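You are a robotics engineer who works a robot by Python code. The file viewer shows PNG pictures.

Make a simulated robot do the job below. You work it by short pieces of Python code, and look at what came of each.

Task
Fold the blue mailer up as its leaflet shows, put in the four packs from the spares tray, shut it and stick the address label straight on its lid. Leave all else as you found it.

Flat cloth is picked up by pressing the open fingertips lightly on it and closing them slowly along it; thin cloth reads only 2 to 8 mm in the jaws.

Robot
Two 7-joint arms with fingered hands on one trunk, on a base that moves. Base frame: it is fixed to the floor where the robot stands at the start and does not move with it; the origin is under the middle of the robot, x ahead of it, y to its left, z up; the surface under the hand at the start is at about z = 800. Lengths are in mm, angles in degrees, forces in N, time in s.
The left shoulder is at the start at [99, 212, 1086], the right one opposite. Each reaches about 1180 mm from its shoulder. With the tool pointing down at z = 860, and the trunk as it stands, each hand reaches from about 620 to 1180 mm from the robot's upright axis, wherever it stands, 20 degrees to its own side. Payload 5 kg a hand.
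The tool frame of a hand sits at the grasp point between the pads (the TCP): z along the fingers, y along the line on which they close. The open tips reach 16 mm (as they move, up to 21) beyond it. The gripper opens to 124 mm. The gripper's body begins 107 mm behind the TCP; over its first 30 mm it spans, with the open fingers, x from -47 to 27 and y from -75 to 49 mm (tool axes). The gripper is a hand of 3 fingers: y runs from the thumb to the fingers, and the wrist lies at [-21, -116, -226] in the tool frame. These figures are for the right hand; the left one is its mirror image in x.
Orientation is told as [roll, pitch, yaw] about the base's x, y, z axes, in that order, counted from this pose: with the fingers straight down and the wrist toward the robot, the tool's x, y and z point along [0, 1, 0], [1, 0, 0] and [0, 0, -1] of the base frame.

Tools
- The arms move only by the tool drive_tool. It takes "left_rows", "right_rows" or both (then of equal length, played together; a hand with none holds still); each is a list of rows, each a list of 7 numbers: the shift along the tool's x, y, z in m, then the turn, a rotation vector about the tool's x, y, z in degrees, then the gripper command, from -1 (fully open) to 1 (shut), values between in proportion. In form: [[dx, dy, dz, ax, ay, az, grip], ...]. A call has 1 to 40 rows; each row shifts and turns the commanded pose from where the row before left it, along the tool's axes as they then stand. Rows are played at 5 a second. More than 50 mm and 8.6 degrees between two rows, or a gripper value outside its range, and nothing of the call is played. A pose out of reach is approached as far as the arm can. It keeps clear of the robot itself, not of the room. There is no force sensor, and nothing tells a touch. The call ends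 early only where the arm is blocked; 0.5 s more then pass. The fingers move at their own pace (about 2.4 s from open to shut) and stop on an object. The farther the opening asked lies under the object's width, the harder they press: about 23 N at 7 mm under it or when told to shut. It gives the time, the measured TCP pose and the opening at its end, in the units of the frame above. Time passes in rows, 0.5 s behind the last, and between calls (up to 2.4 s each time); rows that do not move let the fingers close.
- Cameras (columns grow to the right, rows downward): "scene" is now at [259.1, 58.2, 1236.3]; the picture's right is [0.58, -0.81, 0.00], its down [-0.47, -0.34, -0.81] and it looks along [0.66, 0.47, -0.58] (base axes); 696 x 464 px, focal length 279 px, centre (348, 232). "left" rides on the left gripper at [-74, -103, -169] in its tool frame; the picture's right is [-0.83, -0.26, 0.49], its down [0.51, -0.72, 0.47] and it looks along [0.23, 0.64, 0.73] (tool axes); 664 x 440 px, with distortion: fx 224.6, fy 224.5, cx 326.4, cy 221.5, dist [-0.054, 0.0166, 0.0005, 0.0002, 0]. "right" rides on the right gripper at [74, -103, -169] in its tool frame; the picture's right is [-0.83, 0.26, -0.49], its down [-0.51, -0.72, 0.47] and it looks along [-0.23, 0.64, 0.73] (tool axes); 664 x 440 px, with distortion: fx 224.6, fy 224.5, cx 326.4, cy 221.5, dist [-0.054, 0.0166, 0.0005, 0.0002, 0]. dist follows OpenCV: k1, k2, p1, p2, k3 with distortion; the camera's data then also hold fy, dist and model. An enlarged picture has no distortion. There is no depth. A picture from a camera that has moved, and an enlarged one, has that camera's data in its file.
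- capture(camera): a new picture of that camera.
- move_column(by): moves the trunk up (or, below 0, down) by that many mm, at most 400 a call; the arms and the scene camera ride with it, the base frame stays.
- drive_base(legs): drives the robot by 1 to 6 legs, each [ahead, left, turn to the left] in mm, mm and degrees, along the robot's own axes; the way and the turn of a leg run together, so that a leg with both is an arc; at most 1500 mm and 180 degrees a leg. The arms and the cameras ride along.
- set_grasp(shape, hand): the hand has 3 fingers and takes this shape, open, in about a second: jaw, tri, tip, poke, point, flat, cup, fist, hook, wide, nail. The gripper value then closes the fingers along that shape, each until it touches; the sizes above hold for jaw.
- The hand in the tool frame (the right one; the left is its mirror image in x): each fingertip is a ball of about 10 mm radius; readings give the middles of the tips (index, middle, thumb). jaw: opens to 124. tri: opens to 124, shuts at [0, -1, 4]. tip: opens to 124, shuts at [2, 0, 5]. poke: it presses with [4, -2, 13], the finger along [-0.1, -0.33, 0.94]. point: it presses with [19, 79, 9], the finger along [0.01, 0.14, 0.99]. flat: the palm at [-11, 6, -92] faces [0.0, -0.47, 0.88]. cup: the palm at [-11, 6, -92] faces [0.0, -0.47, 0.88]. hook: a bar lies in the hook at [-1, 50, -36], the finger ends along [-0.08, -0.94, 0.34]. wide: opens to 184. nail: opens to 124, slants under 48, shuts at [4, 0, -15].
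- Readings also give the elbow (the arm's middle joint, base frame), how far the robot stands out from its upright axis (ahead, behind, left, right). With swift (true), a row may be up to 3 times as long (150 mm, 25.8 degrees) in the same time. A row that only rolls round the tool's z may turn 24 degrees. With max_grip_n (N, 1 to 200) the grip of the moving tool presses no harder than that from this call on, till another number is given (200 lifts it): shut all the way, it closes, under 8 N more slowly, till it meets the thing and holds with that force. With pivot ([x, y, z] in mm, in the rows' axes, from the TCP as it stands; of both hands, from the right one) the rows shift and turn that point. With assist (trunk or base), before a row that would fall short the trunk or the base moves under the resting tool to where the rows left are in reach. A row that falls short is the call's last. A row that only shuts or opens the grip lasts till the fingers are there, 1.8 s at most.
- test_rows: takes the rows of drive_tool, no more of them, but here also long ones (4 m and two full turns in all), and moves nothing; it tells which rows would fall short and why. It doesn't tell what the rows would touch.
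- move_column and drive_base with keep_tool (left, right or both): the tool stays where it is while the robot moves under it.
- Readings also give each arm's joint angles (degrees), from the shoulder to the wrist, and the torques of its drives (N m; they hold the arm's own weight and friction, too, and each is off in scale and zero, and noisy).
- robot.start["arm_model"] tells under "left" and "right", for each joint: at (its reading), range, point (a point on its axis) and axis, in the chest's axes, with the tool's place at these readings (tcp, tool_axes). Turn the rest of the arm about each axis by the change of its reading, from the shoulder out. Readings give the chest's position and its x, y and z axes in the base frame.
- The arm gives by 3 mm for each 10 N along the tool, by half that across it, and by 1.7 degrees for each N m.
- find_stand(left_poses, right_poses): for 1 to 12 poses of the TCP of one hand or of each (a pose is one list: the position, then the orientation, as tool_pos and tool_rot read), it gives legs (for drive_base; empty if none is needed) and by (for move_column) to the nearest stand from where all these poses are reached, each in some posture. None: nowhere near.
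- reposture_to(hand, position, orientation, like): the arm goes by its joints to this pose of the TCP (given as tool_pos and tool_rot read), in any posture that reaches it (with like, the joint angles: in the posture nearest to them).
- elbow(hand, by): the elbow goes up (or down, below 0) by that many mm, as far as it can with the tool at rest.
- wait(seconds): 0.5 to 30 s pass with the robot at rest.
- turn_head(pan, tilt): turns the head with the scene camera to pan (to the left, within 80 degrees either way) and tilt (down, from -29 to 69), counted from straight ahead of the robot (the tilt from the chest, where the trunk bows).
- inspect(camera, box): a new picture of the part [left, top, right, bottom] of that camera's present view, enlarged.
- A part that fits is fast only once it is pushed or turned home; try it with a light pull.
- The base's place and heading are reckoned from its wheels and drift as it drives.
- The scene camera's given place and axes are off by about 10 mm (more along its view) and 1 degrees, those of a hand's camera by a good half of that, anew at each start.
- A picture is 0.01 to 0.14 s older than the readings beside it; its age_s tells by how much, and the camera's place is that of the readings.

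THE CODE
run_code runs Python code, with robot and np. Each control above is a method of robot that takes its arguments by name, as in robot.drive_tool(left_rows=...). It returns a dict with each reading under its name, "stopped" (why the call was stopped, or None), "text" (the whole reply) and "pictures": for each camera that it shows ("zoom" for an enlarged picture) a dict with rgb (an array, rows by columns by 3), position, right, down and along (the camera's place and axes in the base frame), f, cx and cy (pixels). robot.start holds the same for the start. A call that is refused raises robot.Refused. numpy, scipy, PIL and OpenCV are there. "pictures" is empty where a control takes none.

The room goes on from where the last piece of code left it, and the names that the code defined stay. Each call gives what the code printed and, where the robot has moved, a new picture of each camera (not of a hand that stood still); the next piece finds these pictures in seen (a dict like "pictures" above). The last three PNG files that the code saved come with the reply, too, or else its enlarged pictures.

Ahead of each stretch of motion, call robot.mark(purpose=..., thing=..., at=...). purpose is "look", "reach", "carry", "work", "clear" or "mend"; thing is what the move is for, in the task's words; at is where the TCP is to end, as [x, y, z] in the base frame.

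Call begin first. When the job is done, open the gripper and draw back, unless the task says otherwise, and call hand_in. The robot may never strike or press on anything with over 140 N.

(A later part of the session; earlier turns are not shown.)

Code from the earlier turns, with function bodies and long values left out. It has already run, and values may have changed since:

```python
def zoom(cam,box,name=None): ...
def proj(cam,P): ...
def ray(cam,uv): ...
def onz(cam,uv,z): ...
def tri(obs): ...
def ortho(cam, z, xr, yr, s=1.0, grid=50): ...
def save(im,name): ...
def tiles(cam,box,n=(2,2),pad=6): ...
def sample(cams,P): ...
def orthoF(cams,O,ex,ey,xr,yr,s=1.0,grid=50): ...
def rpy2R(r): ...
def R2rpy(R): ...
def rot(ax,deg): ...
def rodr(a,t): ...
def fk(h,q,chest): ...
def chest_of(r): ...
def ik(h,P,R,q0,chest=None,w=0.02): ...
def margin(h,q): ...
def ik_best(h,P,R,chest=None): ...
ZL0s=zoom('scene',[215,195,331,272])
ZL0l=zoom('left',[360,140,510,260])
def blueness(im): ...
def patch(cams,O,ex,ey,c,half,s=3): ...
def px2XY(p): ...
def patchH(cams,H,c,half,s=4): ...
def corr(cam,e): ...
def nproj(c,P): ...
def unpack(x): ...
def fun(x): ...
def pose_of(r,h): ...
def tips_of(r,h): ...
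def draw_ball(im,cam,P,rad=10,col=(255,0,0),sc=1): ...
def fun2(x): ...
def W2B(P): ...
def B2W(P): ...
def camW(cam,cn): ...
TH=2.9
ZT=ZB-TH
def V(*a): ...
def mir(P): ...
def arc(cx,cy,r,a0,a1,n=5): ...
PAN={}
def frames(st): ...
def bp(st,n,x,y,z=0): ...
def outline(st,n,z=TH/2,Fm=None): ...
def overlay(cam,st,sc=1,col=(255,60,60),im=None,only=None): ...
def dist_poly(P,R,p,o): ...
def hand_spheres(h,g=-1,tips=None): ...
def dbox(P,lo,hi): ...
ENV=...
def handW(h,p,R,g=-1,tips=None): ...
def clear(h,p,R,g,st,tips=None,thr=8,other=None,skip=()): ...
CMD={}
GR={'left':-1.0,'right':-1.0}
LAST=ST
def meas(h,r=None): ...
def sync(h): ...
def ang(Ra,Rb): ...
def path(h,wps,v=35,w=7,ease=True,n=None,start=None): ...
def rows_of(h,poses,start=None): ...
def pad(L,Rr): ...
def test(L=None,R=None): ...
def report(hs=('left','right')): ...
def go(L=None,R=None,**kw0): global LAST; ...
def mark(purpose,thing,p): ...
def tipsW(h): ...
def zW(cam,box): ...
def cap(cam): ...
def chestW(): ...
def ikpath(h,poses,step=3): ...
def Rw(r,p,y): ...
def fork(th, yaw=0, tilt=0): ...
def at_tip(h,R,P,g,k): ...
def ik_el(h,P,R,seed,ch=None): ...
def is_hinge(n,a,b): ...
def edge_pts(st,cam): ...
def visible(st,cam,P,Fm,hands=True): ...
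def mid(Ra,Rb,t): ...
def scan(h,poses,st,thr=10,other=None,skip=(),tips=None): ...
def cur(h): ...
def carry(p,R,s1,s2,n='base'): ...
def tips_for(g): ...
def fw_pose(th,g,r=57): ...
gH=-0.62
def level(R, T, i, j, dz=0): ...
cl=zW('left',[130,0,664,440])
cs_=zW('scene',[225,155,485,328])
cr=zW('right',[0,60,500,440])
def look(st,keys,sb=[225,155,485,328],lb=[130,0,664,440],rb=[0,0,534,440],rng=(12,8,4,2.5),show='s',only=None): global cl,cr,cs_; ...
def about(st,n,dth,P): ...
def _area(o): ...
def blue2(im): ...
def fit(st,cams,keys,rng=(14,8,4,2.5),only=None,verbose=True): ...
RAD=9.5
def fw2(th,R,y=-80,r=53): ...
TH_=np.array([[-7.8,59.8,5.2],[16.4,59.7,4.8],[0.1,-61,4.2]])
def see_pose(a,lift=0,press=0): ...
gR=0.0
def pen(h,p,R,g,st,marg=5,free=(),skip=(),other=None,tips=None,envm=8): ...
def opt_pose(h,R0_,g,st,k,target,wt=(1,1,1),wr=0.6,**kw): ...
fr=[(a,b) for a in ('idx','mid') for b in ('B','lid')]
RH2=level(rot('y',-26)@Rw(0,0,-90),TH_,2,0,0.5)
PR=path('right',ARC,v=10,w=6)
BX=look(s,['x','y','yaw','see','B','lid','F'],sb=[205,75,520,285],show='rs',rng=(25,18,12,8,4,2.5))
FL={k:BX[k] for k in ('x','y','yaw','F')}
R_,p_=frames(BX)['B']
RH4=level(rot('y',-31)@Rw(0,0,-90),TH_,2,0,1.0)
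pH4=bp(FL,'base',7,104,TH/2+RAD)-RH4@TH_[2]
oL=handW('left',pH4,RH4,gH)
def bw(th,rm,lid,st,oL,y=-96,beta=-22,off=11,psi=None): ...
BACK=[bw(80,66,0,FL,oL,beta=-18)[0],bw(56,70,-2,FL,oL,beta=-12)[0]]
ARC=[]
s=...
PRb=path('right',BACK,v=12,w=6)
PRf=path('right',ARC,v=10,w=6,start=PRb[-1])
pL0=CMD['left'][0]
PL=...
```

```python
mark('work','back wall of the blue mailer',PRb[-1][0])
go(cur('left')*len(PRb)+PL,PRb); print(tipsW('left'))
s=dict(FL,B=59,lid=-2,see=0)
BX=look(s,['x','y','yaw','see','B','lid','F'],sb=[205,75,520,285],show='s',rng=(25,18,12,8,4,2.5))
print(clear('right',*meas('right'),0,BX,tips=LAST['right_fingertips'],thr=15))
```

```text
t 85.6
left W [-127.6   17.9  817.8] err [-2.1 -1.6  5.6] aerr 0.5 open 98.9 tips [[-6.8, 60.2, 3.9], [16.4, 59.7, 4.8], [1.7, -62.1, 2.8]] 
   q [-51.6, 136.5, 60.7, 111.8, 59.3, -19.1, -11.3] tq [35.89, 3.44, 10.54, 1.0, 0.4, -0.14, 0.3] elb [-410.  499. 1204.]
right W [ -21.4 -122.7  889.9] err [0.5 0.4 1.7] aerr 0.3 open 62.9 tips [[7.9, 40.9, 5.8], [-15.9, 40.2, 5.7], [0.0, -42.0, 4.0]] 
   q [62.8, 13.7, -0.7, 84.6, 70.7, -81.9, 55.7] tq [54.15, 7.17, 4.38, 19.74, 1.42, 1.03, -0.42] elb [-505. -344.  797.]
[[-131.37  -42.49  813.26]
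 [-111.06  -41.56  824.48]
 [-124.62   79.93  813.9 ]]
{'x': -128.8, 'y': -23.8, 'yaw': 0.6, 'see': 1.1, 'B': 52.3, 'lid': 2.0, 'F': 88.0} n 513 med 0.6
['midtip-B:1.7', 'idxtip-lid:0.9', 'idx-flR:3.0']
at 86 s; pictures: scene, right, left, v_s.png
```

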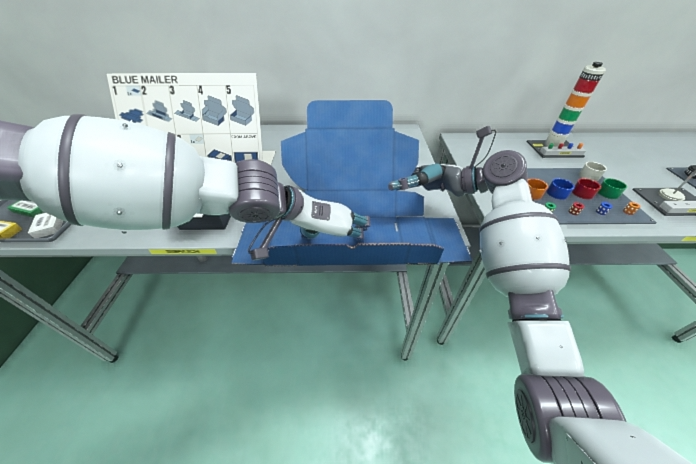

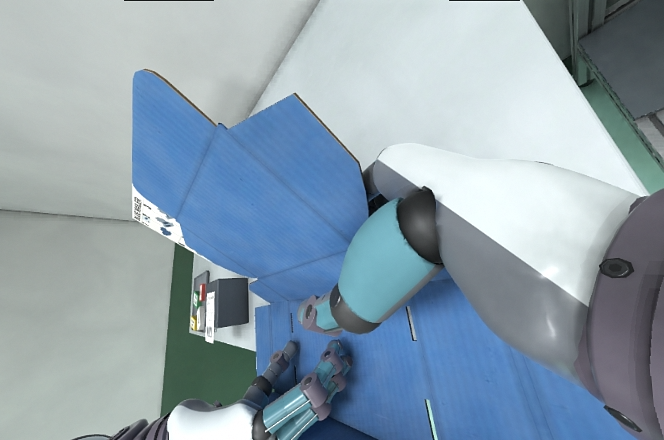

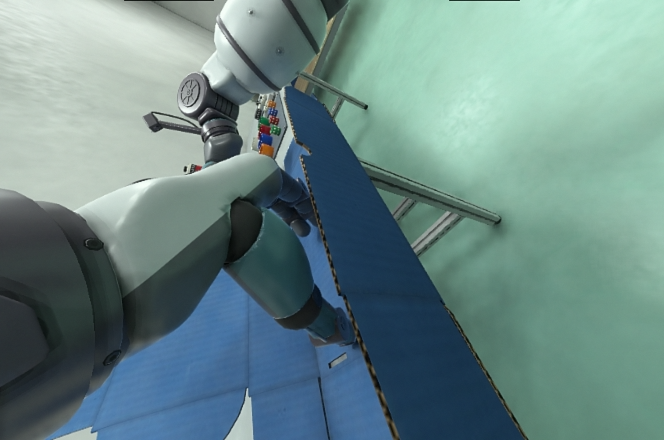

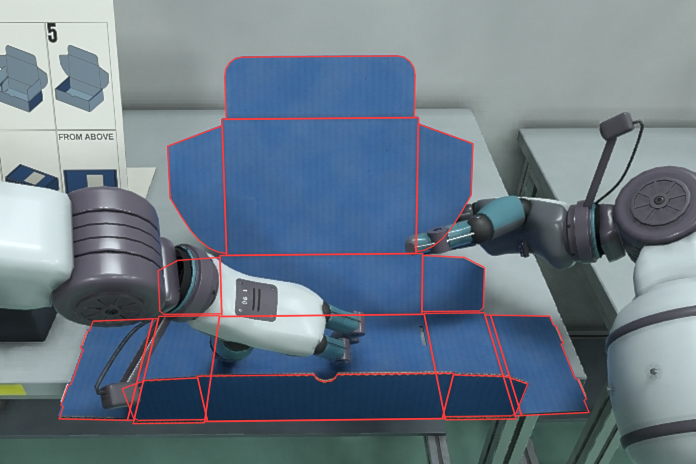

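```python
PL=[(CMD['left'][0]+V(0,0,-2),RH4,gH)]
k=len(PRf)-4
mark('work','back wall of the blue mailer',PRf[-1][0]); go(PL,PRf[:k])
s=dict(FL,B=113,lid=0,see=0)
BX=look(s,['x','y','yaw','see','B','lid','F'],sb=[205,75,520,285],show='sr',rng=(25,18,12,8,4,2.5))
R_,p_=frames(BX)['B']; print((tipsW('right')-p_)@R_)
```

```text
t 88.1
left W [-126.4   18.5  818.2] err [-0.9 -1.1  8. ] aerr 0.7 open 99.9 tips [[-8.8, 59.9, 3.7], [16.4, 59.7, 4.8], [0.8, -60.8, 4.1]] 
   q [-52.4, 136.6, 61.0, 111.5, 58.5, -19.2, -10.8] tq [29.05, 4.85, 6.15, 3.67, 1.12, -0.58, 0.77] elb [-413.  496. 1203.]
right W [-101.5 -117.   884.7] err [1.3 1.1 3.2] aerr 0.5 open 61.7 tips [[7.6, 40.2, 4.4], [-15.0, 40.2, 5.0], [0.0, -42.0, 4.0]] 
   q [48.5, 14.9, 0.4, 105.3, 65.1, -69.0, 37.4] tq [37.56, 9.03, 3.61, 17.76, 0.73, 0.24, -0.32] elb [-604. -356.  751.]
{'x': -128.9, 'y': -23.7, 'yaw': 0.4, 'see': 0.0, 'B': 110.3, 'lid': 0.2, 'F': 85.7} n 502 med 0.64
[[161.22 -86.78 -18.33]
 [141.84 -94.54  -9.63]
 [188.47 -89.62  59.54]]
at 88 s; pictures: scene, right, v_r.png, v_s.png
```

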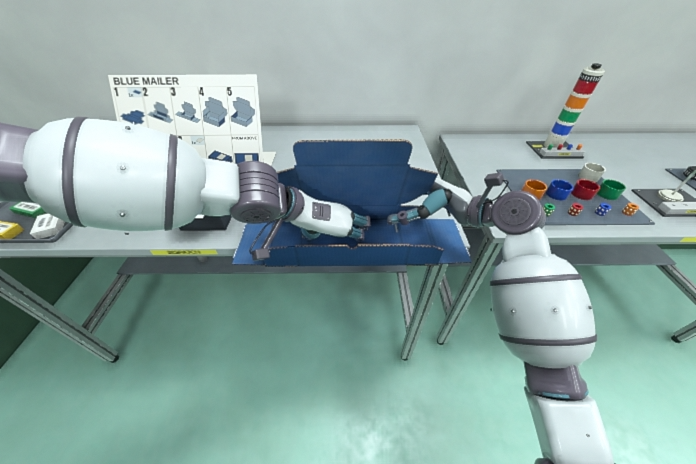

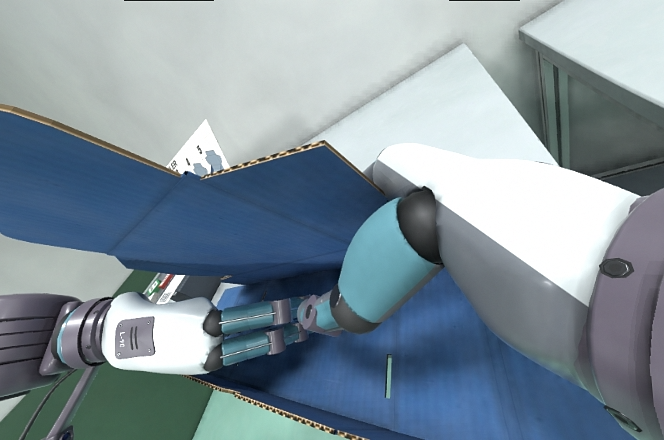

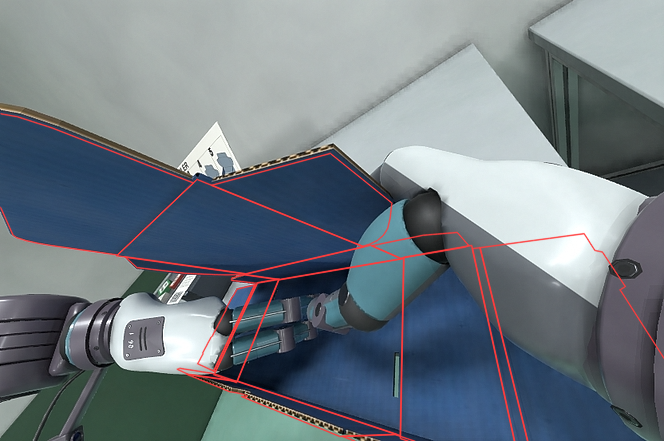

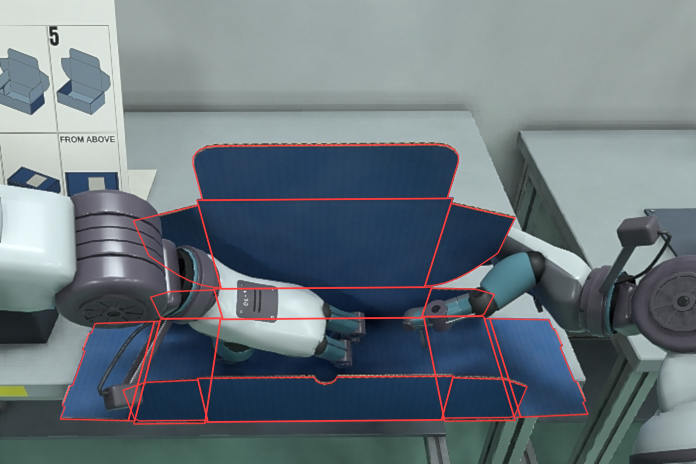

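```python
go(R=PRf[k:])
s=dict(FL,B=130,lid=-10,see=0)
BX=look(s,['x','y','yaw','see','B','lid','F','flL','flR'],sb=[205,100,520,310],show='sr',rng=(25,18,12,8,4,2.5))
R_,p_=frames(BX)['B']; print((tipsW('right')-p_)@R_)
```

```text
t 89.5
right W [-123.7 -119.7  865.3] err [-0.4 -1.2  6.4] aerr 1.2 open 63.3 tips [[7.6, 40.2, 4.4], [-14.7, 45.0, 4.6], [0.0, -42.0, 4.0]] 
   q [43.2, 13.9, 1.8, 107.1, 68.4, -62.6, 25.6] tq [24.53, 8.51, 2.51, 13.1, 0.01, -1.96, -0.37] elb [-646. -348.  734.]
{'x': -130.5, 'y': -23.7, 'yaw': 0.6, 'see': -0.8, 'B': 125.9, 'lid': -6.9, 'F': 85.2, 'flL': -0.4, 'flR': -0.1} n 534 med 0.67
[[157.09 -89.21 -14.19]
 [136.69 -97.44  -8.14]
 [191.57 -92.27  60.75]]
at 89 s; pictures: scene, right, v_r.png, v_s.png
```

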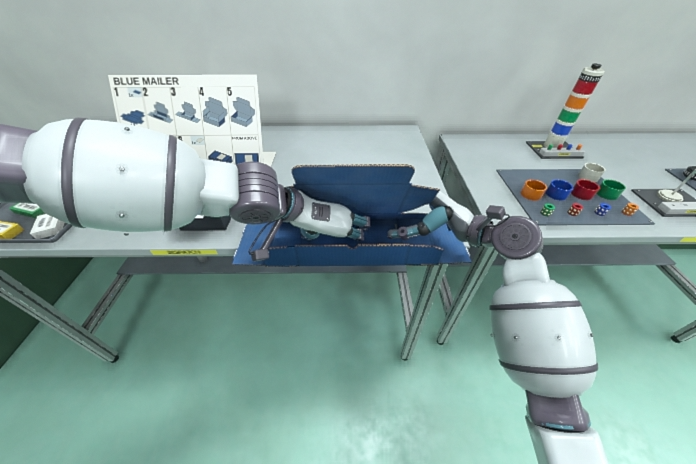

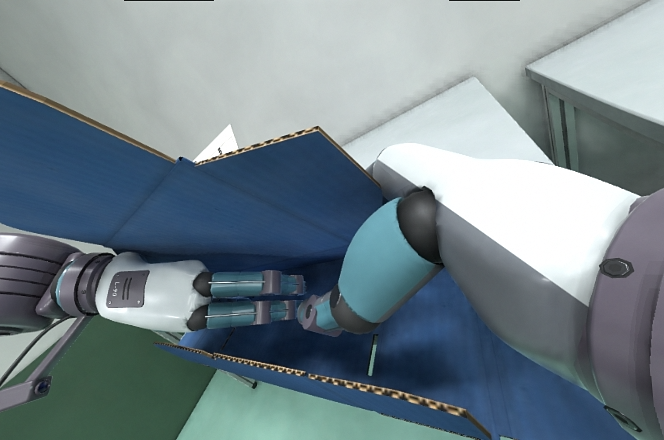

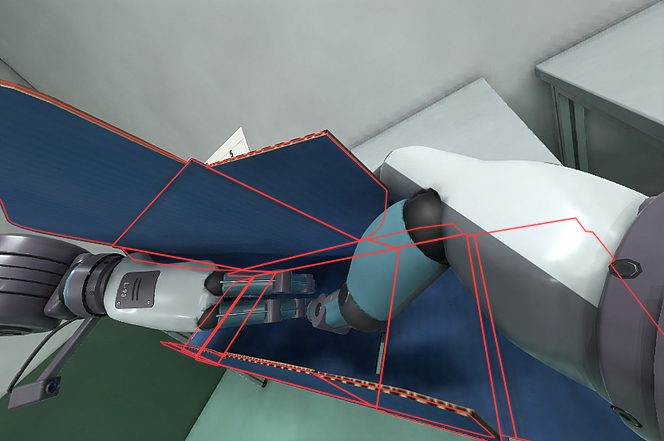

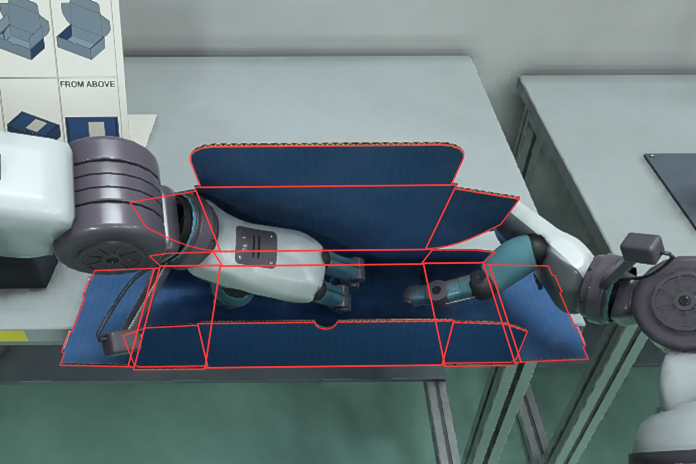

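```python
p0,Rr0=CMD['right']
q=(p0+V(-5.5,0,-2),Rr0,gR)
go(R=[(p0+V(-3,0,-1),Rr0,gR),q])
s=dict(BX,B=130,lid=-11)
BX=look(s,['x','y','yaw','see','B','lid','F'],sb=[205,100,520,310],show='',rng=(12,8,4,2.5))
FL={k:BX[k] for k in ('x','y','yaw','F')}
BK=[bw(118,58,-3,FL,oL)[0],bw(95,62,0,FL,oL)[0],bw(70,66,0,FL,oL,beta=-18)[0]]
PR=path('right',BK,v=12,w=6)
mark('clear','back wall of the blue mailer',PR[-1][0]); go(R=PR)
s=dict(FL,B=85,lid=-1,see=0)
BX=look(s,['x','y','yaw','see','B','lid','F','flL','flR','tuck'],sb=[205,75,520,285],show='sr',rng=(25,18,12,8,4,2.5))
print(clear('right',*meas('right'),0,BX,tips=LAST['right_fingertips'],thr=15))
```

```text
t 90.4
right W [-127.6 -118.6  862.9] err [ 1.3 -0.1  6. ] aerr 1.4 open 63.3 tips [[7.6, 40.2, 4.4], [-15.6, 43.6, 5.3], [0.0, -42.0, 4.0]] 
   q [42.5, 13.9, 1.9, 107.6, 68.6, -62.3, 25.3] tq [23.17, 7.77, 1.97, 13.43, 0.23, -2.94, -0.53] elb [-648. -347.  730.]
{'x': -129.6, 'y': -23.9, 'yaw': 0.6, 'see': -0.2, 'B': 131.2, 'lid': -15.4, 'F': 85.8} n 546 med 0.46
t 93.7
right W [ -46.7 -121.7  893.4] err [-1.  -1.6  0.7] aerr 0.3 open 61.1 tips [[7.6, 40.2, 4.4], [-14.5, 40.0, 4.5], [0.0, -42.0, 4.0]] 
   q [59.7, 15.8, -2.5, 91.9, 67.3, -79.2, 51.4] tq [51.06, 6.2, 3.14, 18.47, 1.15, 1.55, -0.32] elb [-520. -358.  792.]
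{'x': -130.2, 'y': -24.2, 'yaw': 0.0, 'see': 0.2, 'B': 89.1, 'lid': -2.2, 'F': 86.0, 'flL': 1.1, 'flR': -1.4, 'tuck': 0.5} n 535 med 0.51
['thb-flR:-4.9']
at 94 s; pictures: scene, right, v_r.png, v_s.png
```

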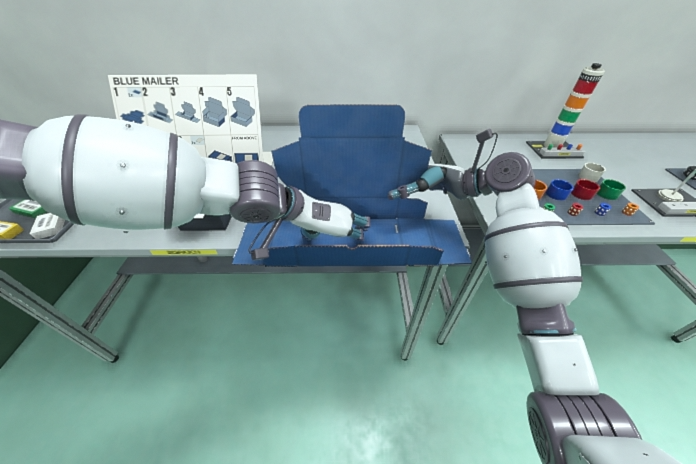

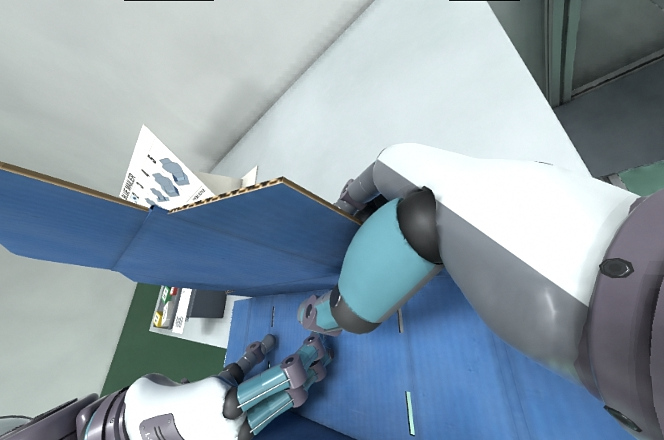

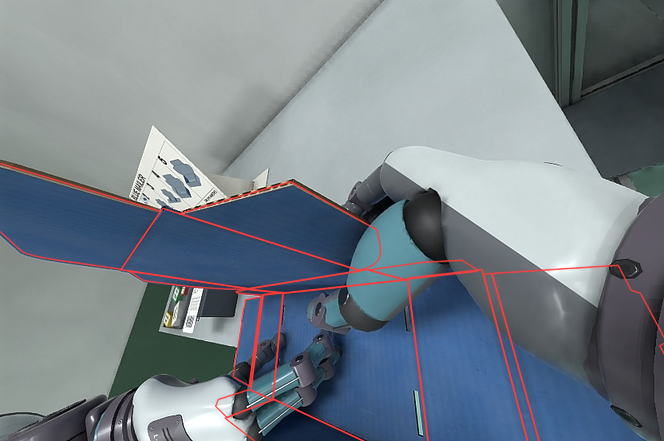

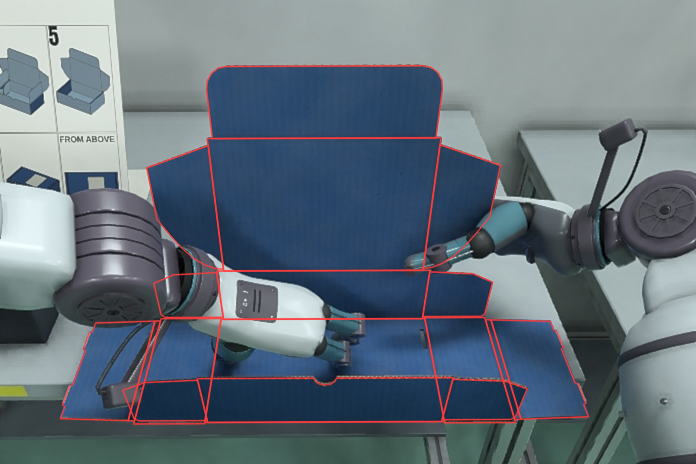

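```python
BX={k:BX[k] for k in ('x','y','yaw','F','B','lid')}
RE={'right':rot('z',BX['yaw'])@Rw(55,0,0),'left':rot('z',BX['yaw'])@Rw(-55,0,0)}
SG={'right':-1,'left':1}
def ear_tcp(h,s,z=37,x=-0.5): return bp(BX,'base',x,SG[h]*(120.3+s),z)
pR0,RR0=CMD['right']
PR=path('right',[(pR0-RR0[:,2]*75+V(-8,-8,-8),mid(RR0,RE['right'],0.2),-0.3),(ear_tcp('right',135,72,45),mid(RR0,RE['right'],0.7),-0.8),(ear_tcp('right',112,50),RE['right'],-1.0)],v=28,w=7)
pL0,RL0=CMD['left']
PL=path('left',[(pL0+V(-4,4,45),RL0,gH),(pL0+V(-8,70,105),mid(RL0,RE['left'],0.35),-0.8),(ear_tcp('left',100,92,-8),mid(RL0,RE['left'],0.85),-1.0),(ear_tcp('left',112,50),RE['left'],-1.0)],v=28,w=7.5)
scan('right',PR,BX,10); scan('left',PL,BX,12); ikpath('left',PL,3); test(PL,PR)
```

```text
right 0 ['thb-flR:-4.0']
right 1 ['thb-flR:4.4']
left 0 ['idxtip-table:3.9', 'idxtip-base:1.0', 'thbtip-oL:11.2']
left 10 ['mid-flL:11.0']
left 11 ['mid-flL:5.9']
left 12 ['mid-flL:1.6']
left 13 ['mid-flL:11.7']
left 18 ['mid-disp:3.1', 'palm-label:7.5']
0 [-51. 137.  60. 111.  61. -19. -12.] e 0.0 m 10 elb [-411.  496. 1214.]
3 [-43. 133.  58. 114.  78. -18. -16.] e 0.0 m 14 elb [-441.  521. 1256.]
6 [-44. 126.  61. 113.  96. -17. -16.] e 0.0 m 21 elb [-477.  557. 1240.]
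9 [-49. 120.  66. 111. 110. -18. -14.] e 0.0 m 17 elb [-516.  589. 1210.]
12 [-54. 114.  68. 109. 122. -17.  -9.] e 0.0 m 12 elb [-556.  614. 1186.]
15 [-58. 110.  69. 108. 132. -14.  -1.] e 0.0 m 8 elb [-584.  628. 1171.]
18 [-65. 110.  71. 106. 144.  -9.   0.] e 0.0 m 1 elb [-585.  627. 1147.]
every row is in reach
left fingertips at the last pose, as now bent (base frame): [[602.0, 339.0, 855.0], [598.0, 352.0, 835.0], [483.0, 317.0, 849.0]]
right fingertips at the last pose, as now bent (base frame): [[682.0, -101.0, 858.0], [685.0, -114.0, 839.0], [603.0, -125.0, 852.0]]
at 94 s; pictures: scene
```

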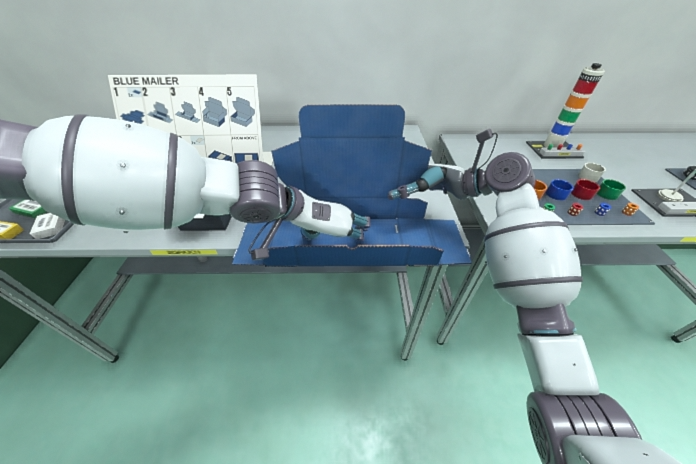

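```python
a_,b_=camW(ZL0s,'scene'),camW(ZL0l,'left')
LAB=[]
for nm,u,v in [('TL',(318,113),(175,201)),('TR',(489,150),(293,101)),('BR',(310,329),(500,219)),('BL',(122,277),(351,340))]:
    P,res=tri([(a_,u),(b_,v)]); print(nm,P,np.round(res,1)); LAB.append(P)
for nm,u,v in [('back left top',(316,77),(116,207)),('back right top',(569,129),(289,58)),('front right top',(413,292),(466,155)),('front left top',(143,219),(256,323)),('bar R',(391,292),(469,173)),('front left foot',(187,368),(285,388))]:
    P,res=tri([(a_,u),(b_,v)]); print(nm,P,np.round(res,1))
LAB=np.array(LAB); print(np.linalg.norm(LAB-np.roll(LAB,-1,0),axis=1))
```

```text
TL [-13.56 395.64 880.15] [1.2 1.2]
TR [-12.85 319.94 880.18] [0.5 0.5]
BR [-125.67  319.6   879.03] [0.8 0.8]
BL [-126.18  395.09  879.35] [1. 1.]
back left top [ 12.6  416.41 876.75] [0.3 0.3]
back right top [ 12.07 300.05 878.86] [0.2 0.2]
front right top [-93.57 301.44 876.65] [1. 1.]
front left top [-92.43 414.85 876.58] [1.5 1.5]
bar R [-99.53 307.27 877.52] [0.7 0.7]
front left foot [-92.34 414.95 805.79] [0.6 0.6]
[ 75.7  112.83  75.49 112.62]
at 94 s; pictures: none, as the robot has not moved
```

```python
ENV['disp']=([-100,299,ZT],[13,417,879]); ENV['label']=([-127,319,877],[-12,396,881])
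RE={'right':rot('z',BX['yaw'])@Rw(50,0,0),'left':rot('z',BX['yaw'])@Rw(-50,0,0)}
PR=path('right',[(pR0-RR0[:,2]*75+V(-12,-8,-8),mid(RR0,RE['right'],0.2),-0.3),(ear_tcp('right',122,72,45),mid(RR0,RE['right'],0.7),-0.8),(ear_tcp('right',99,46),RE['right'],-1.0)],v=28,w=7)
PL=path('left',[(pL0+V(-4,4,45),RL0,gH),(pL0+V(-25,70,105),mid(RL0,RE['left'],0.35),-0.7),(ear_tcp('left',95,95,-26),mid(RL0,RE['left'],0.85),-0.9),(ear_tcp('left',99,50),RE['left'],-1.0)],v=28,w=7.5)
scan('right',PR[2:],BX,10); scan('left',PL[1:],BX,14)
```

```text
right 7 ['idxtip-eBR:6.6']
left 16 ['idxtip-eBL:11.8', 'thbtip-eFL:13.9']
left 17 ['palm-disp:12.0', 'idxtip-eBL:6.6', 'thbtip-eFL:12.9']
at 94 s; pictures: none, as the robot has not moved
```

```python
PR=path('right',[(pR0-RR0[:,2]*75+V(-12,-8,-8),mid(RR0,RE['right'],0.2),-0.3),(ear_tcp('right',124,72,45),mid(RR0,RE['right'],0.7),-0.8),(ear_tcp('right',102,46),RE['right'],-1.0)],n=18)
PL=path('left',[(pL0+V(-4,4,45),RL0,gH),(pL0+V(-25,70,105),mid(RL0,RE['left'],0.35),-0.7),(ear_tcp('left',97,95,-26),mid(RL0,RE['left'],0.85),-0.9),(ear_tcp('left',102,52),RE['left'],-1.0)],v=28,w=7.5)
mark('reach','ears of the blue mailer',PL[-1][0]); go(PL,PR)
LAST=robot.set_grasp(shape='wide',hand='right'); LAST=robot.set_grasp(shape='wide',hand='left'); report()
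BX=look(BX,['x','y','yaw','B','lid','F','eFL','eFR','eBL','eBR'],sb=[195,75,530,298],show='slr')
print(tipsW('left'),tipsW('right'))
```

```text
t 98.8
left W [-130.8  197.   853. ] err [-0.1 -1.1 -2.7] aerr 0.4 open 118.7 tips [[-8.2, 71.4, 4.1], [15.9, 71.4, 5.9], [0.0, -71.8, 1.4]] 
   q [-52.1, 113.1, 56.6, 108.2, 118.1, -5.5, 27.1] tq [37.84, 4.27, 18.84, 2.08, 0.07, 1.21, 0.21] elb [-563.  618. 1185.]
right W [-130.2 -246.9  851.8] err [ 0.5 -0.4  2.1] aerr 0.4 open 116.8 tips [[9.5, 70.7, 3.6], [-15.7, 70.7, 4.7], [-0.6, -71.4, 2.3]] 
   q [44.9, 26.0, 5.0, 108.1, 64.4, -73.9, 28.1] tq [37.22, 13.81, 8.05, 17.39, 0.73, 1.83, -0.41] elb [-636. -447.  772.]
left W [-130.8  197.1  852.9] err [-0.1 -1.  -2.8] aerr 0.4 open 176.6 tips [[-8.1, 98.9, -16.5], [16.3, 97.8, -14.9], [-2.0, -101.9, -17.3]] 
   q [-52.1, 113.1, 56.6, 108.2, 118.1, -5.5, 27.1] tq [37.8, 4.3, 20.03, 2.63, 0.0, 1.11, 0.13] elb [-563.  618. 1185.]
right W [-130.1 -246.8  851.7] err [ 0.6 -0.3  2. ] aerr 0.4 open 183.6 tips [[9.8, 102.0, -20.2], [-16.0, 100.7, -17.7], [-0.1, -103.3, -20.3]] 
   q [44.9, 26.0, 5.0, 108.1, 64.4, -73.9, 28.1] tq [39.45, 15.49, 5.83, 17.86, 0.87, 1.68, -0.45] elb [-636. -447.  772.]
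{'x': -130.3, 'y': -24.1, 'yaw': 0.2, 'B': 87.0, 'lid': 0.9, 'F': 86.0, 'eFL': 0.6, 'eFR': -0.1, 'eBL': -0.3, 'eBR': -0.9} n 820 med 0.68
[[ -31.75  204.62  869.03]
 [ -33.    219.11  849.35]
 [-232.58  208.9   866.28]] [[ -28.12 -256.63  871.8 ]
 [ -29.58 -271.21  850.39]
 [-233.48 -261.87  864.98]]
at 101 s; pictures: scene, right, left, v_l.png, v_r.png, v_s.png
```

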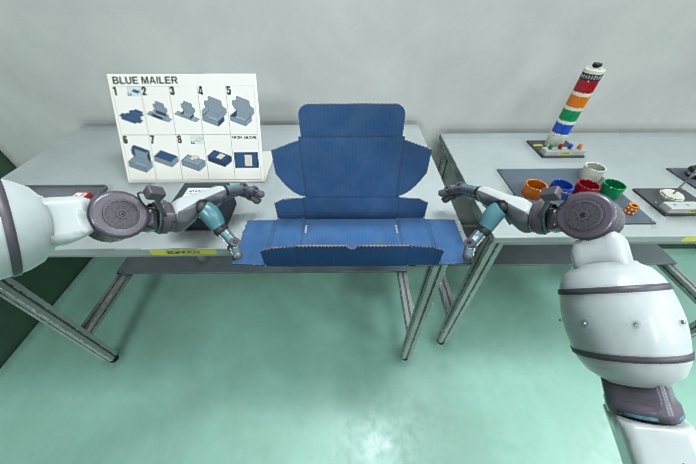

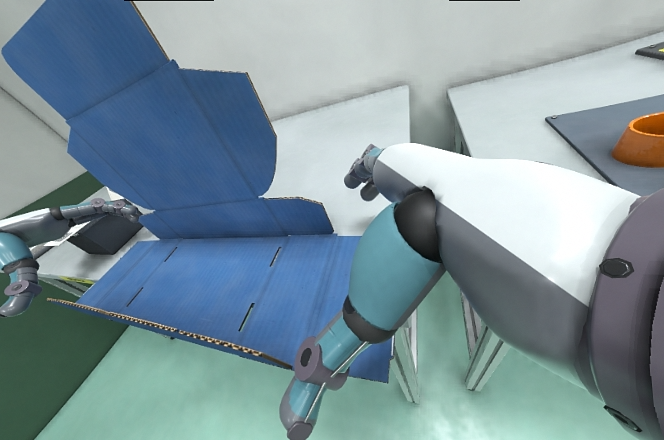

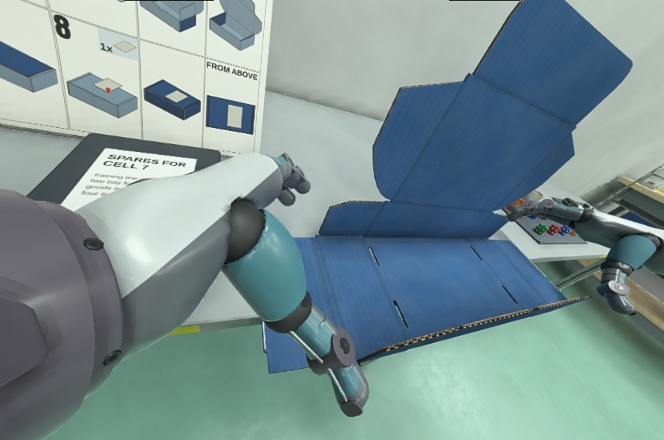

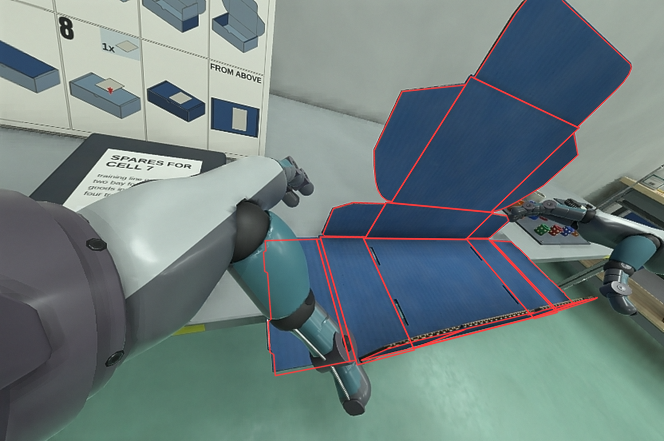

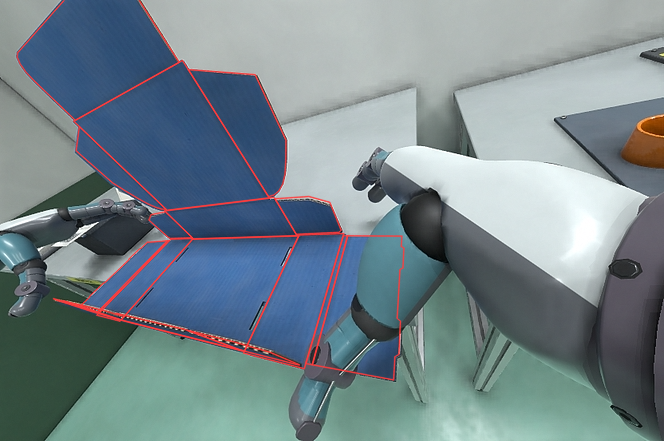

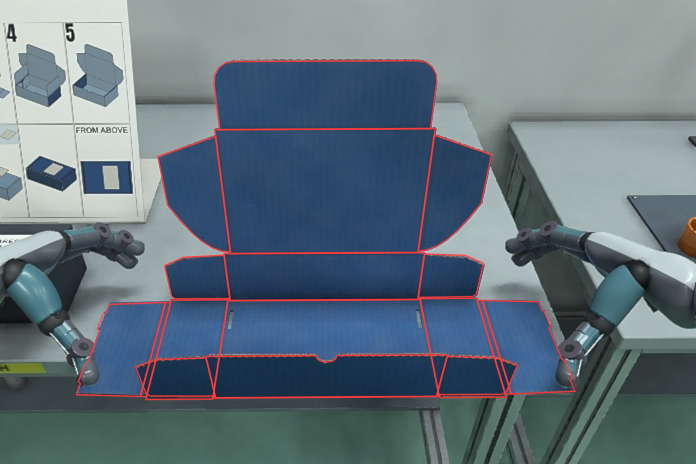

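```python
def tips_wide(op):
    y=op/2+10; z=np.interp(y,[10,60,72,87,102],[4.5,4.5,3.5,-6,-20])
    return np.array([[9,y,z],[-16,y,z+1],[0,-y,z-1]])
def ear_pose(h,op,s,z):
    T=tips_wide(op); R=RE[h]; c=V(0,0,T[2,2])
    return (ear_tcp(h,s,z,x=-0.8)-R@c,R,1-op/92.)
def ear_angles(h,op,s,z):
    # how far the tips turn each ear, by the model
    p,R,g=ear_pose(h,op,s,z); T=tips_wide(op)*([-1,1,1] if h=='left' else 1); P,r_,N=handW(h,p,R,tips=T); r_=r_-1; out=[]
    for n in ('eF','eB'):
        n+='L' if h=='left' else 'R'; a=0
        for a in range(160,-1,-1):
            st=dict(BX); st[n]=a
            if (dist_poly(P,*frames(st)[n],PAN[n][3])-r_).min()<0: break
        out.append(a)
    return out,clear(h,p,R,g,BX,tips=T,thr=9,skip=('eFL','eFR','eBL','eBR'))
for k in ('eFL','eFR','eBL','eBR'): BX[k]=0
EARS=[(184,73,46),(154,63,42),(124,55,38),(92,46,36),(62,33,36),(40,14,36),(38,-10,36),(42,-28,36),(46,-37,36)]
for e in EARS: print(e,ear_angles('right',*e),ear_angles('left',*e))
```

```text
(184, 73, 46) ([0, 0], []) ([0, 0], [])
(154, 63, 42) ([14, 11], []) ([14, 11], [])
(124, 55, 38) ([25, 23], []) ([24, 23], [])
(92, 46, 36) ([40, 45], []) ([40, 46], [])
(62, 33, 36) ([63, 69], []) ([62, 69], [])
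(40, 14, 36) ([87, 93], []) ([86, 93], [])
(38, -10, 36) ([113, 118], []) ([113, 118], [])
(42, -28, 36) ([131, 134], []) ([131, 134], [])
(46, -37, 36) ([139, 140], []) ([138, 141], [])
at 101 s; pictures: none, as the robot has not moved
```

```python
def ear_rows(keys,ns):
    out={'left':[],'right':[]}
    for a,b,n in zip(keys[:-1],keys[1:],ns):
        for t in (np.arange(n)+1)/n:
            e=np.array(a)*(1-t)+np.array(b)*t
            for h in out: out[h].append(ear_pose(h,*e))
    return out
ER=ear_rows(EARS[:6],[3,3,3,3,3])
PL=path('left',[ear_pose('left',*EARS[0])],n=4)+ER['left']; PR=path('right',[ear_pose('right',*EARS[0])],n=4)+ER['right']
mark('work','ears of the blue mailer',PR[-1][0]); go(PL+PL[-1:],PR+PR[-1:],max_grip_n=12)
s=dict(BX,eFL=85,eFR=85,eBL=90,eBR=90)
BX=look(s,['x','y','yaw','B','lid','F','eFL','eFR','eBL','eBR'],sb=[215,95,500,285],show='sl',rng=(16,12,8,4,2.5))
```

```text
t 120.2
left W [-132.1  112.9  839.5] err [-0.6 -0.  -2.5] aerr 0.3 open 156.6 tips [[-8.3, 85.9, -5.8], [15.8, 88.0, -7.1], [0.7, -85.6, -5.7]] 
   q [-38.6, 129.5, 34.3, 111.1, 126.2, 12.7, 31.0] tq [45.15, 8.94, 17.39, 1.25, -0.15, 1.43, 0.17] elb [-467.  546. 1263.]
right W [-131.2 -162.1  842.5] err [-0.6 -1.   0.5] aerr 0.4 open 168.5 tips [[8.1, 91.0, -10.5], [-15.5, 92.3, -9.8], [0.7, -91.0, -9.2]] 
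   q [45.5, 20.9, -1.1, 111.3, 56.1, -72.4, 33.2] tq [36.37, 9.07, 6.55, 18.07, 0.87, 1.9, -0.11] elb [-630. -405.  755.]
{'x': -143.4, 'y': -24.5, 'yaw': 4.0, 'B': 87.0, 'lid': -0.5, 'F': 85.7, 'eFL': 99.3, 'eFR': 101.5, 'eBL': 91.5, 'eBR': 93.3} n 606 med 0.62
at 122 s; pictures: scene, right, left, v_l.png, v_s.png
```

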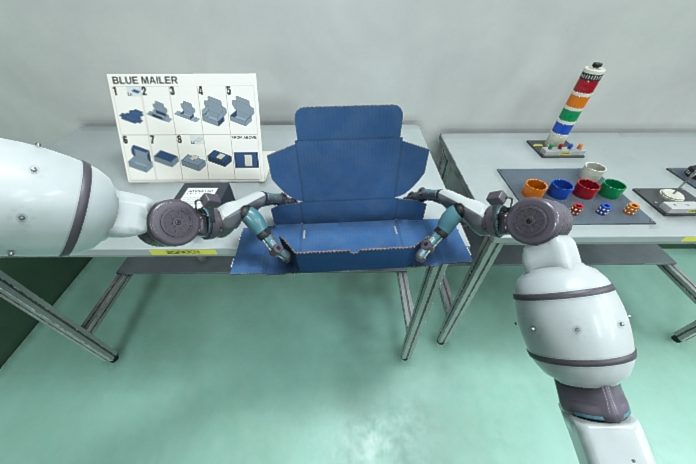

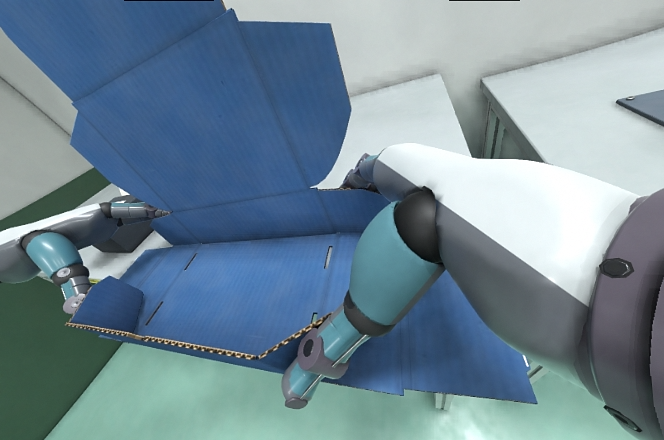

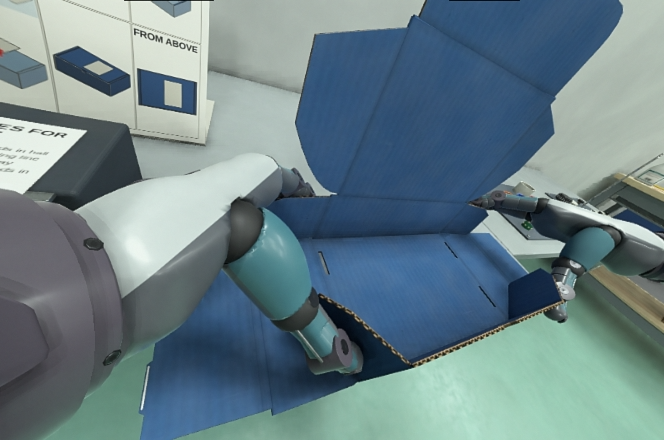

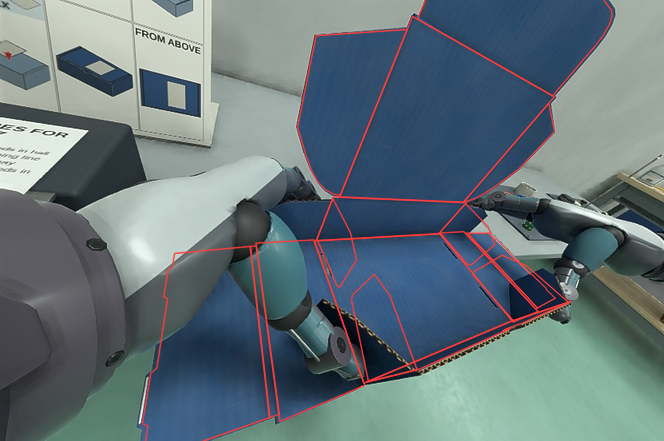

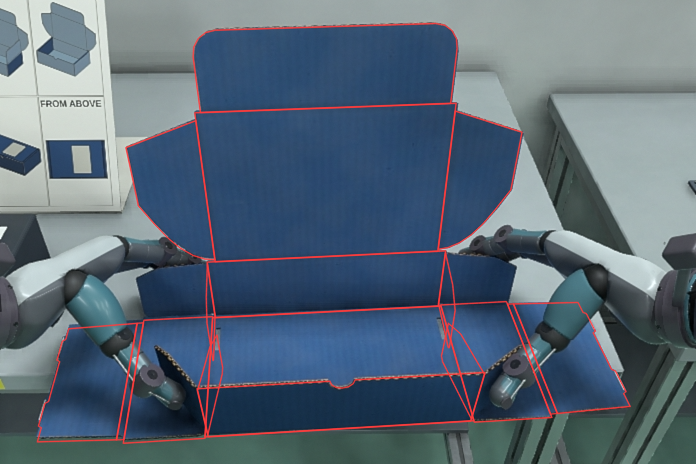

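```python
r=robot.test_rows(left_rows=[[0,0,0,0,0,0,GR['left']]],right_rows=[[0,0,0,0,0,0,GR['right']]]); print(r['text'])
print(tips_of(LAST,'left'),tips_of(LAST,'right')); print(LAST['text'])
s=dict(BX,eFL=58,eFR=50,eBL=8,eBR=8)
BX=fit(s,[cl,cr,cs_],['x','y','yaw','B','lid','F','eFL','eFR','eBL','eBR'],rng=(16,12,8,4,2.5))
save(overlay(cs_,BX),'a.png'); save(zoom('left',[220,120,420,400])['rgb'],'b.png')
```

```text
every row is in reach
left fingertips at the last pose, as now bent (base frame): [[641.0, 256.0, 847.0], [640.0, 271.0, 828.0], [482.0, 227.0, 842.0]]
right fingertips at the last pose, as now bent (base frame): [[713.0, -8.0, 855.0], [718.0, -22.0, 837.0], [537.0, -52.0, 848.0]]
[[645.29 259.6  849.13]
 [643.55 276.15 831.53]
 [476.8  226.88 843.08]] [[713.16  -9.32 855.12]
 [717.56 -23.23 836.51]
 [536.41 -52.97 849.23]]
t: 120.2
left_tool_pos: [561.3, 241.3, 839.5]
left_tool_rot: [-49.9, 0.3, 12.9]
left_opening: 156.6
left_shape: wide
left_fingertips: [[-8.3, 85.9, -5.8], [15.8, 88.0, -7.1], [0.7, -85.6, -5.7]]
left_joint angles: [-38.6, 129.5, 34.3, 111.1, 126.2, 12.7, 31.0]
left_joint torques: [45.15, 8.94, 17.39, 1.25, -0.15, 1.43, 0.17]
left_elbow: [138.6, 588.2, 1262.8]
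right_tool_pos: [623.7, -26.5, 842.5]
right_tool_rot: [50.3, 0.2, 12.7]
right_opening: 168.5
right_shape: wide
right_fingertips: [[8.1, 91.0, -10.5], [-15.5, 92.3, -9.8], [0.7, -91.0, -9.2]]
right_joint angles: [45.5, 20.9, -1.1, 111.3, 56.1, -72.4, 33.2]
right_joint torques: [36.37, 9.07, 6.55, 18.07, 0.87, 1.9, -0.11]
right_elbow: [191.5, -375.1, 755.1]
left joints allow a turn about the tool's z of: [10.0, -30.0]
right joints allow a turn about the tool's z of: [130.0, -200.0]
trunk travel left (down, up): [-374.0, 190.0]
robot x, y, heading: [-118.4, -55.0, 13.2]
stands out: [839.0, 279.0, 665.0, 467.0]
chest position: [-52.5, -37.7, 1190.1]
chest axes: [[0.832, 0.1947, -0.5195], [-0.228, 0.9737, -0.0001], [0.5058, 0.1185, 0.8545]]
head pan, tilt: [0.1, 45.1]
{'x': -143.5, 'y': -24.6, 'yaw': 4.0, 'B': 87.0, 'lid': -0.5, 'F': 86.0, 'eFL': 56.4, 'eFR': 37.5, 'eBL': -1.5, 'eBR': 5.5} n 718 med 0.61
at 122 s; pictures: scene, a.png, b.png
```

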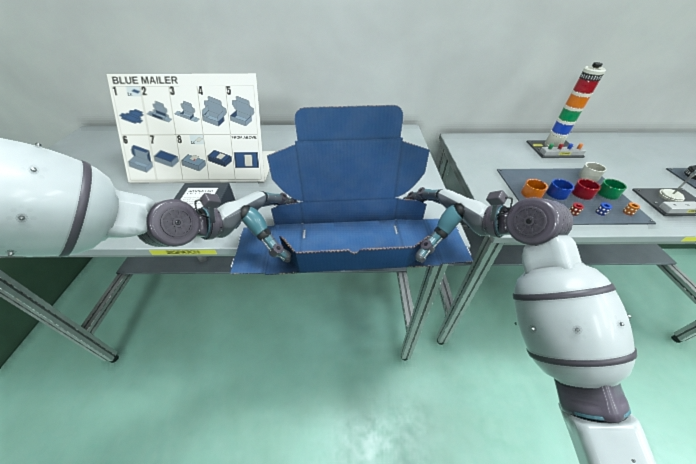

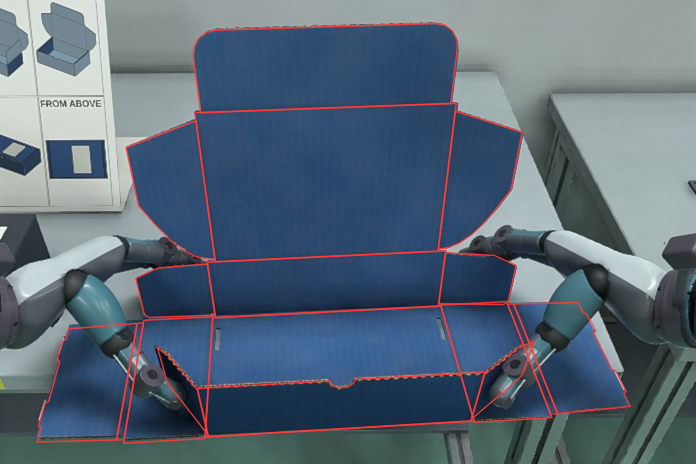

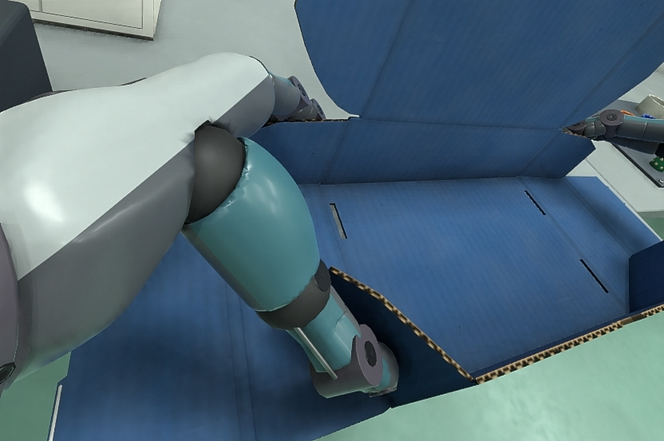

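```python
for h in ('left','right'):
    P,r_,N=handW(h,*meas(h),tips=LAST[h+'_fingertips']); Fm=frames(BX)
    for n in ('eF','eB'):
        n+=h[0].upper(); d=dist_poly(P,*Fm[n],PAN[n][3])-r_
        for i in np.argsort(d)[:4]: print(h,n,N[i],d[i].round(1),((P[i]-Fm[n][1])@Fm[n][0]).round())
    print(clear(h,*meas(h),0,BX,tips=LAST[h+'_fingertips']))
save(zoom('left',[440,160,640,340])['rgb'],'a.png'); save(zoom('right',[30,170,230,350])['rgb'],'b.png')
```

```text
left eFL thbtip 0.3 [-117.  150.  -13.]
left eFL thb 1.0 [-120.  154.  -14.]
left eFL thb 1.7 [-124.  159.  -15.]
left eFL thb 2.3 [-127.  164.  -16.]
left eBL idx -3.6 [151. 161.  -8.]
left eBL idx -1.4 [146. 156. -11.]
left eBL idx 0.5 [159. 171.  -1.]
left eBL idx 1.8 [142. 151. -14.]
['idx-eBL:-3.6', 'thbtip-eFL:0.3']
right eFR thb 1.3 [-144. -159.  -17.]
right eFR thb 1.4 [-149. -168.  -17.]
right eFR thb 1.6 [-138. -151.  -16.]
right eFR thb 2.1 [-135. -146.  -16.]
right eBR idx -11.0 [ 146. -166.   -1.]
right eBR idx -7.3 [ 150. -171.    2.]
right eBR idx -7.3 [ 142. -161.   -5.]
right eBR idx -3.6 [ 138. -156.   -8.]
['thbtip-F:6.4', 'idx-eBR:-11.0', 'thb-eFR:1.3']
at 122 s; pictures: a.png, b.png
```

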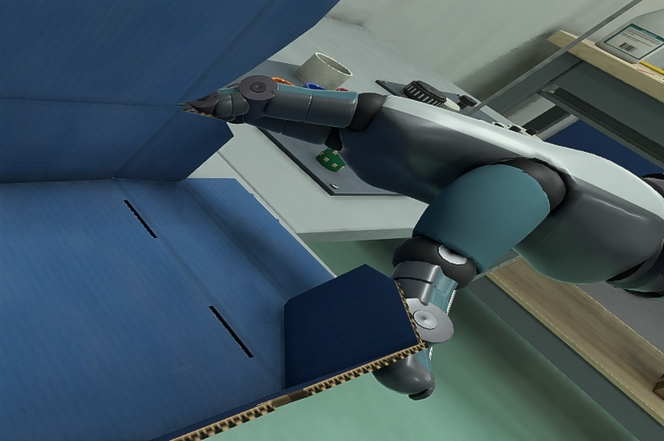

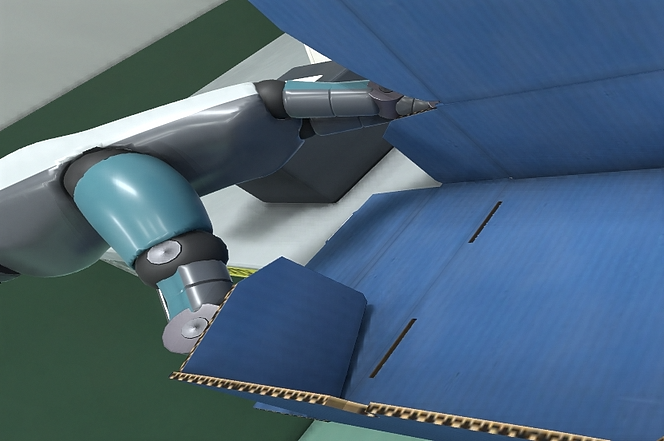

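```python
BX0=dict(BX); BX=dict(BX,x=-126,y=-24.3,yaw=0.2)
def ep(h,op,s,z,gop=None):
    p,R,g=ear_pose(h,op,s,z); return (p,R,1-(gop or op)/92.)
PL=path('left',[ep('left',160,54,35)],n=6); PR=path('right',[ep('right',160,54,35,168)],n=6)
PL=[(p,R,1-160/92) for p,R,g in PL]; PR=[(p,R,1-168/92) for p,R,g in PR]
mark('mend','ears of the blue mailer',PR[-1][0]); t0=LAST['t']; go(PL,PR,max_grip_n=200)
BX=look(dict(BX,eFL=10,eFR=10,eBL=0,eBR=0),['x','y','yaw','B','lid','F','eFL','eFR','eBL','eBR'],sb=[215,95,500,285],show='s',rng=(20,16,12,8,4,2.5))
```

```text
t 123.5
left W [-127.7  142.8  829.6] err [-0.3  0.3 -2.8] aerr 0.4 open 158.6 tips [[-7.8, 89.2, -7.6], [16.1, 89.8, -6.9], [-0.1, -89.8, -7.2]] 
   q [-42.9, 124.3, 39.9, 109.0, 119.4, 7.7, 33.2] tq [42.2, 7.13, 17.91, 1.6, -0.15, 1.35, 0.18] elb [-492.  574. 1230.]
right W [-127.1 -190.8  832.8] err [-0.9  0.3  0.4] aerr 0.4 open 167.5 tips [[8.1, 93.3, -11.3], [-16.4, 92.8, -10.2], [0.5, -95.1, -10.7]] 
   q [45.0, 22.5, 0.7, 109.1, 59.0, -71.7, 30.3] tq [36.52, 12.25, 6.4, 17.93, 0.6, 1.94, -0.29] elb [-633. -417.  758.]
{'x': -140.2, 'y': -27.0, 'yaw': 3.3, 'B': 89.8, 'lid': -1.6, 'F': 86.9, 'eFL': 37.7, 'eFR': 25.3, 'eBL': 1.0, 'eBR': 0.9} n 821 med 0.65
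at 124 s; pictures: scene, right, left, v_s.png
```

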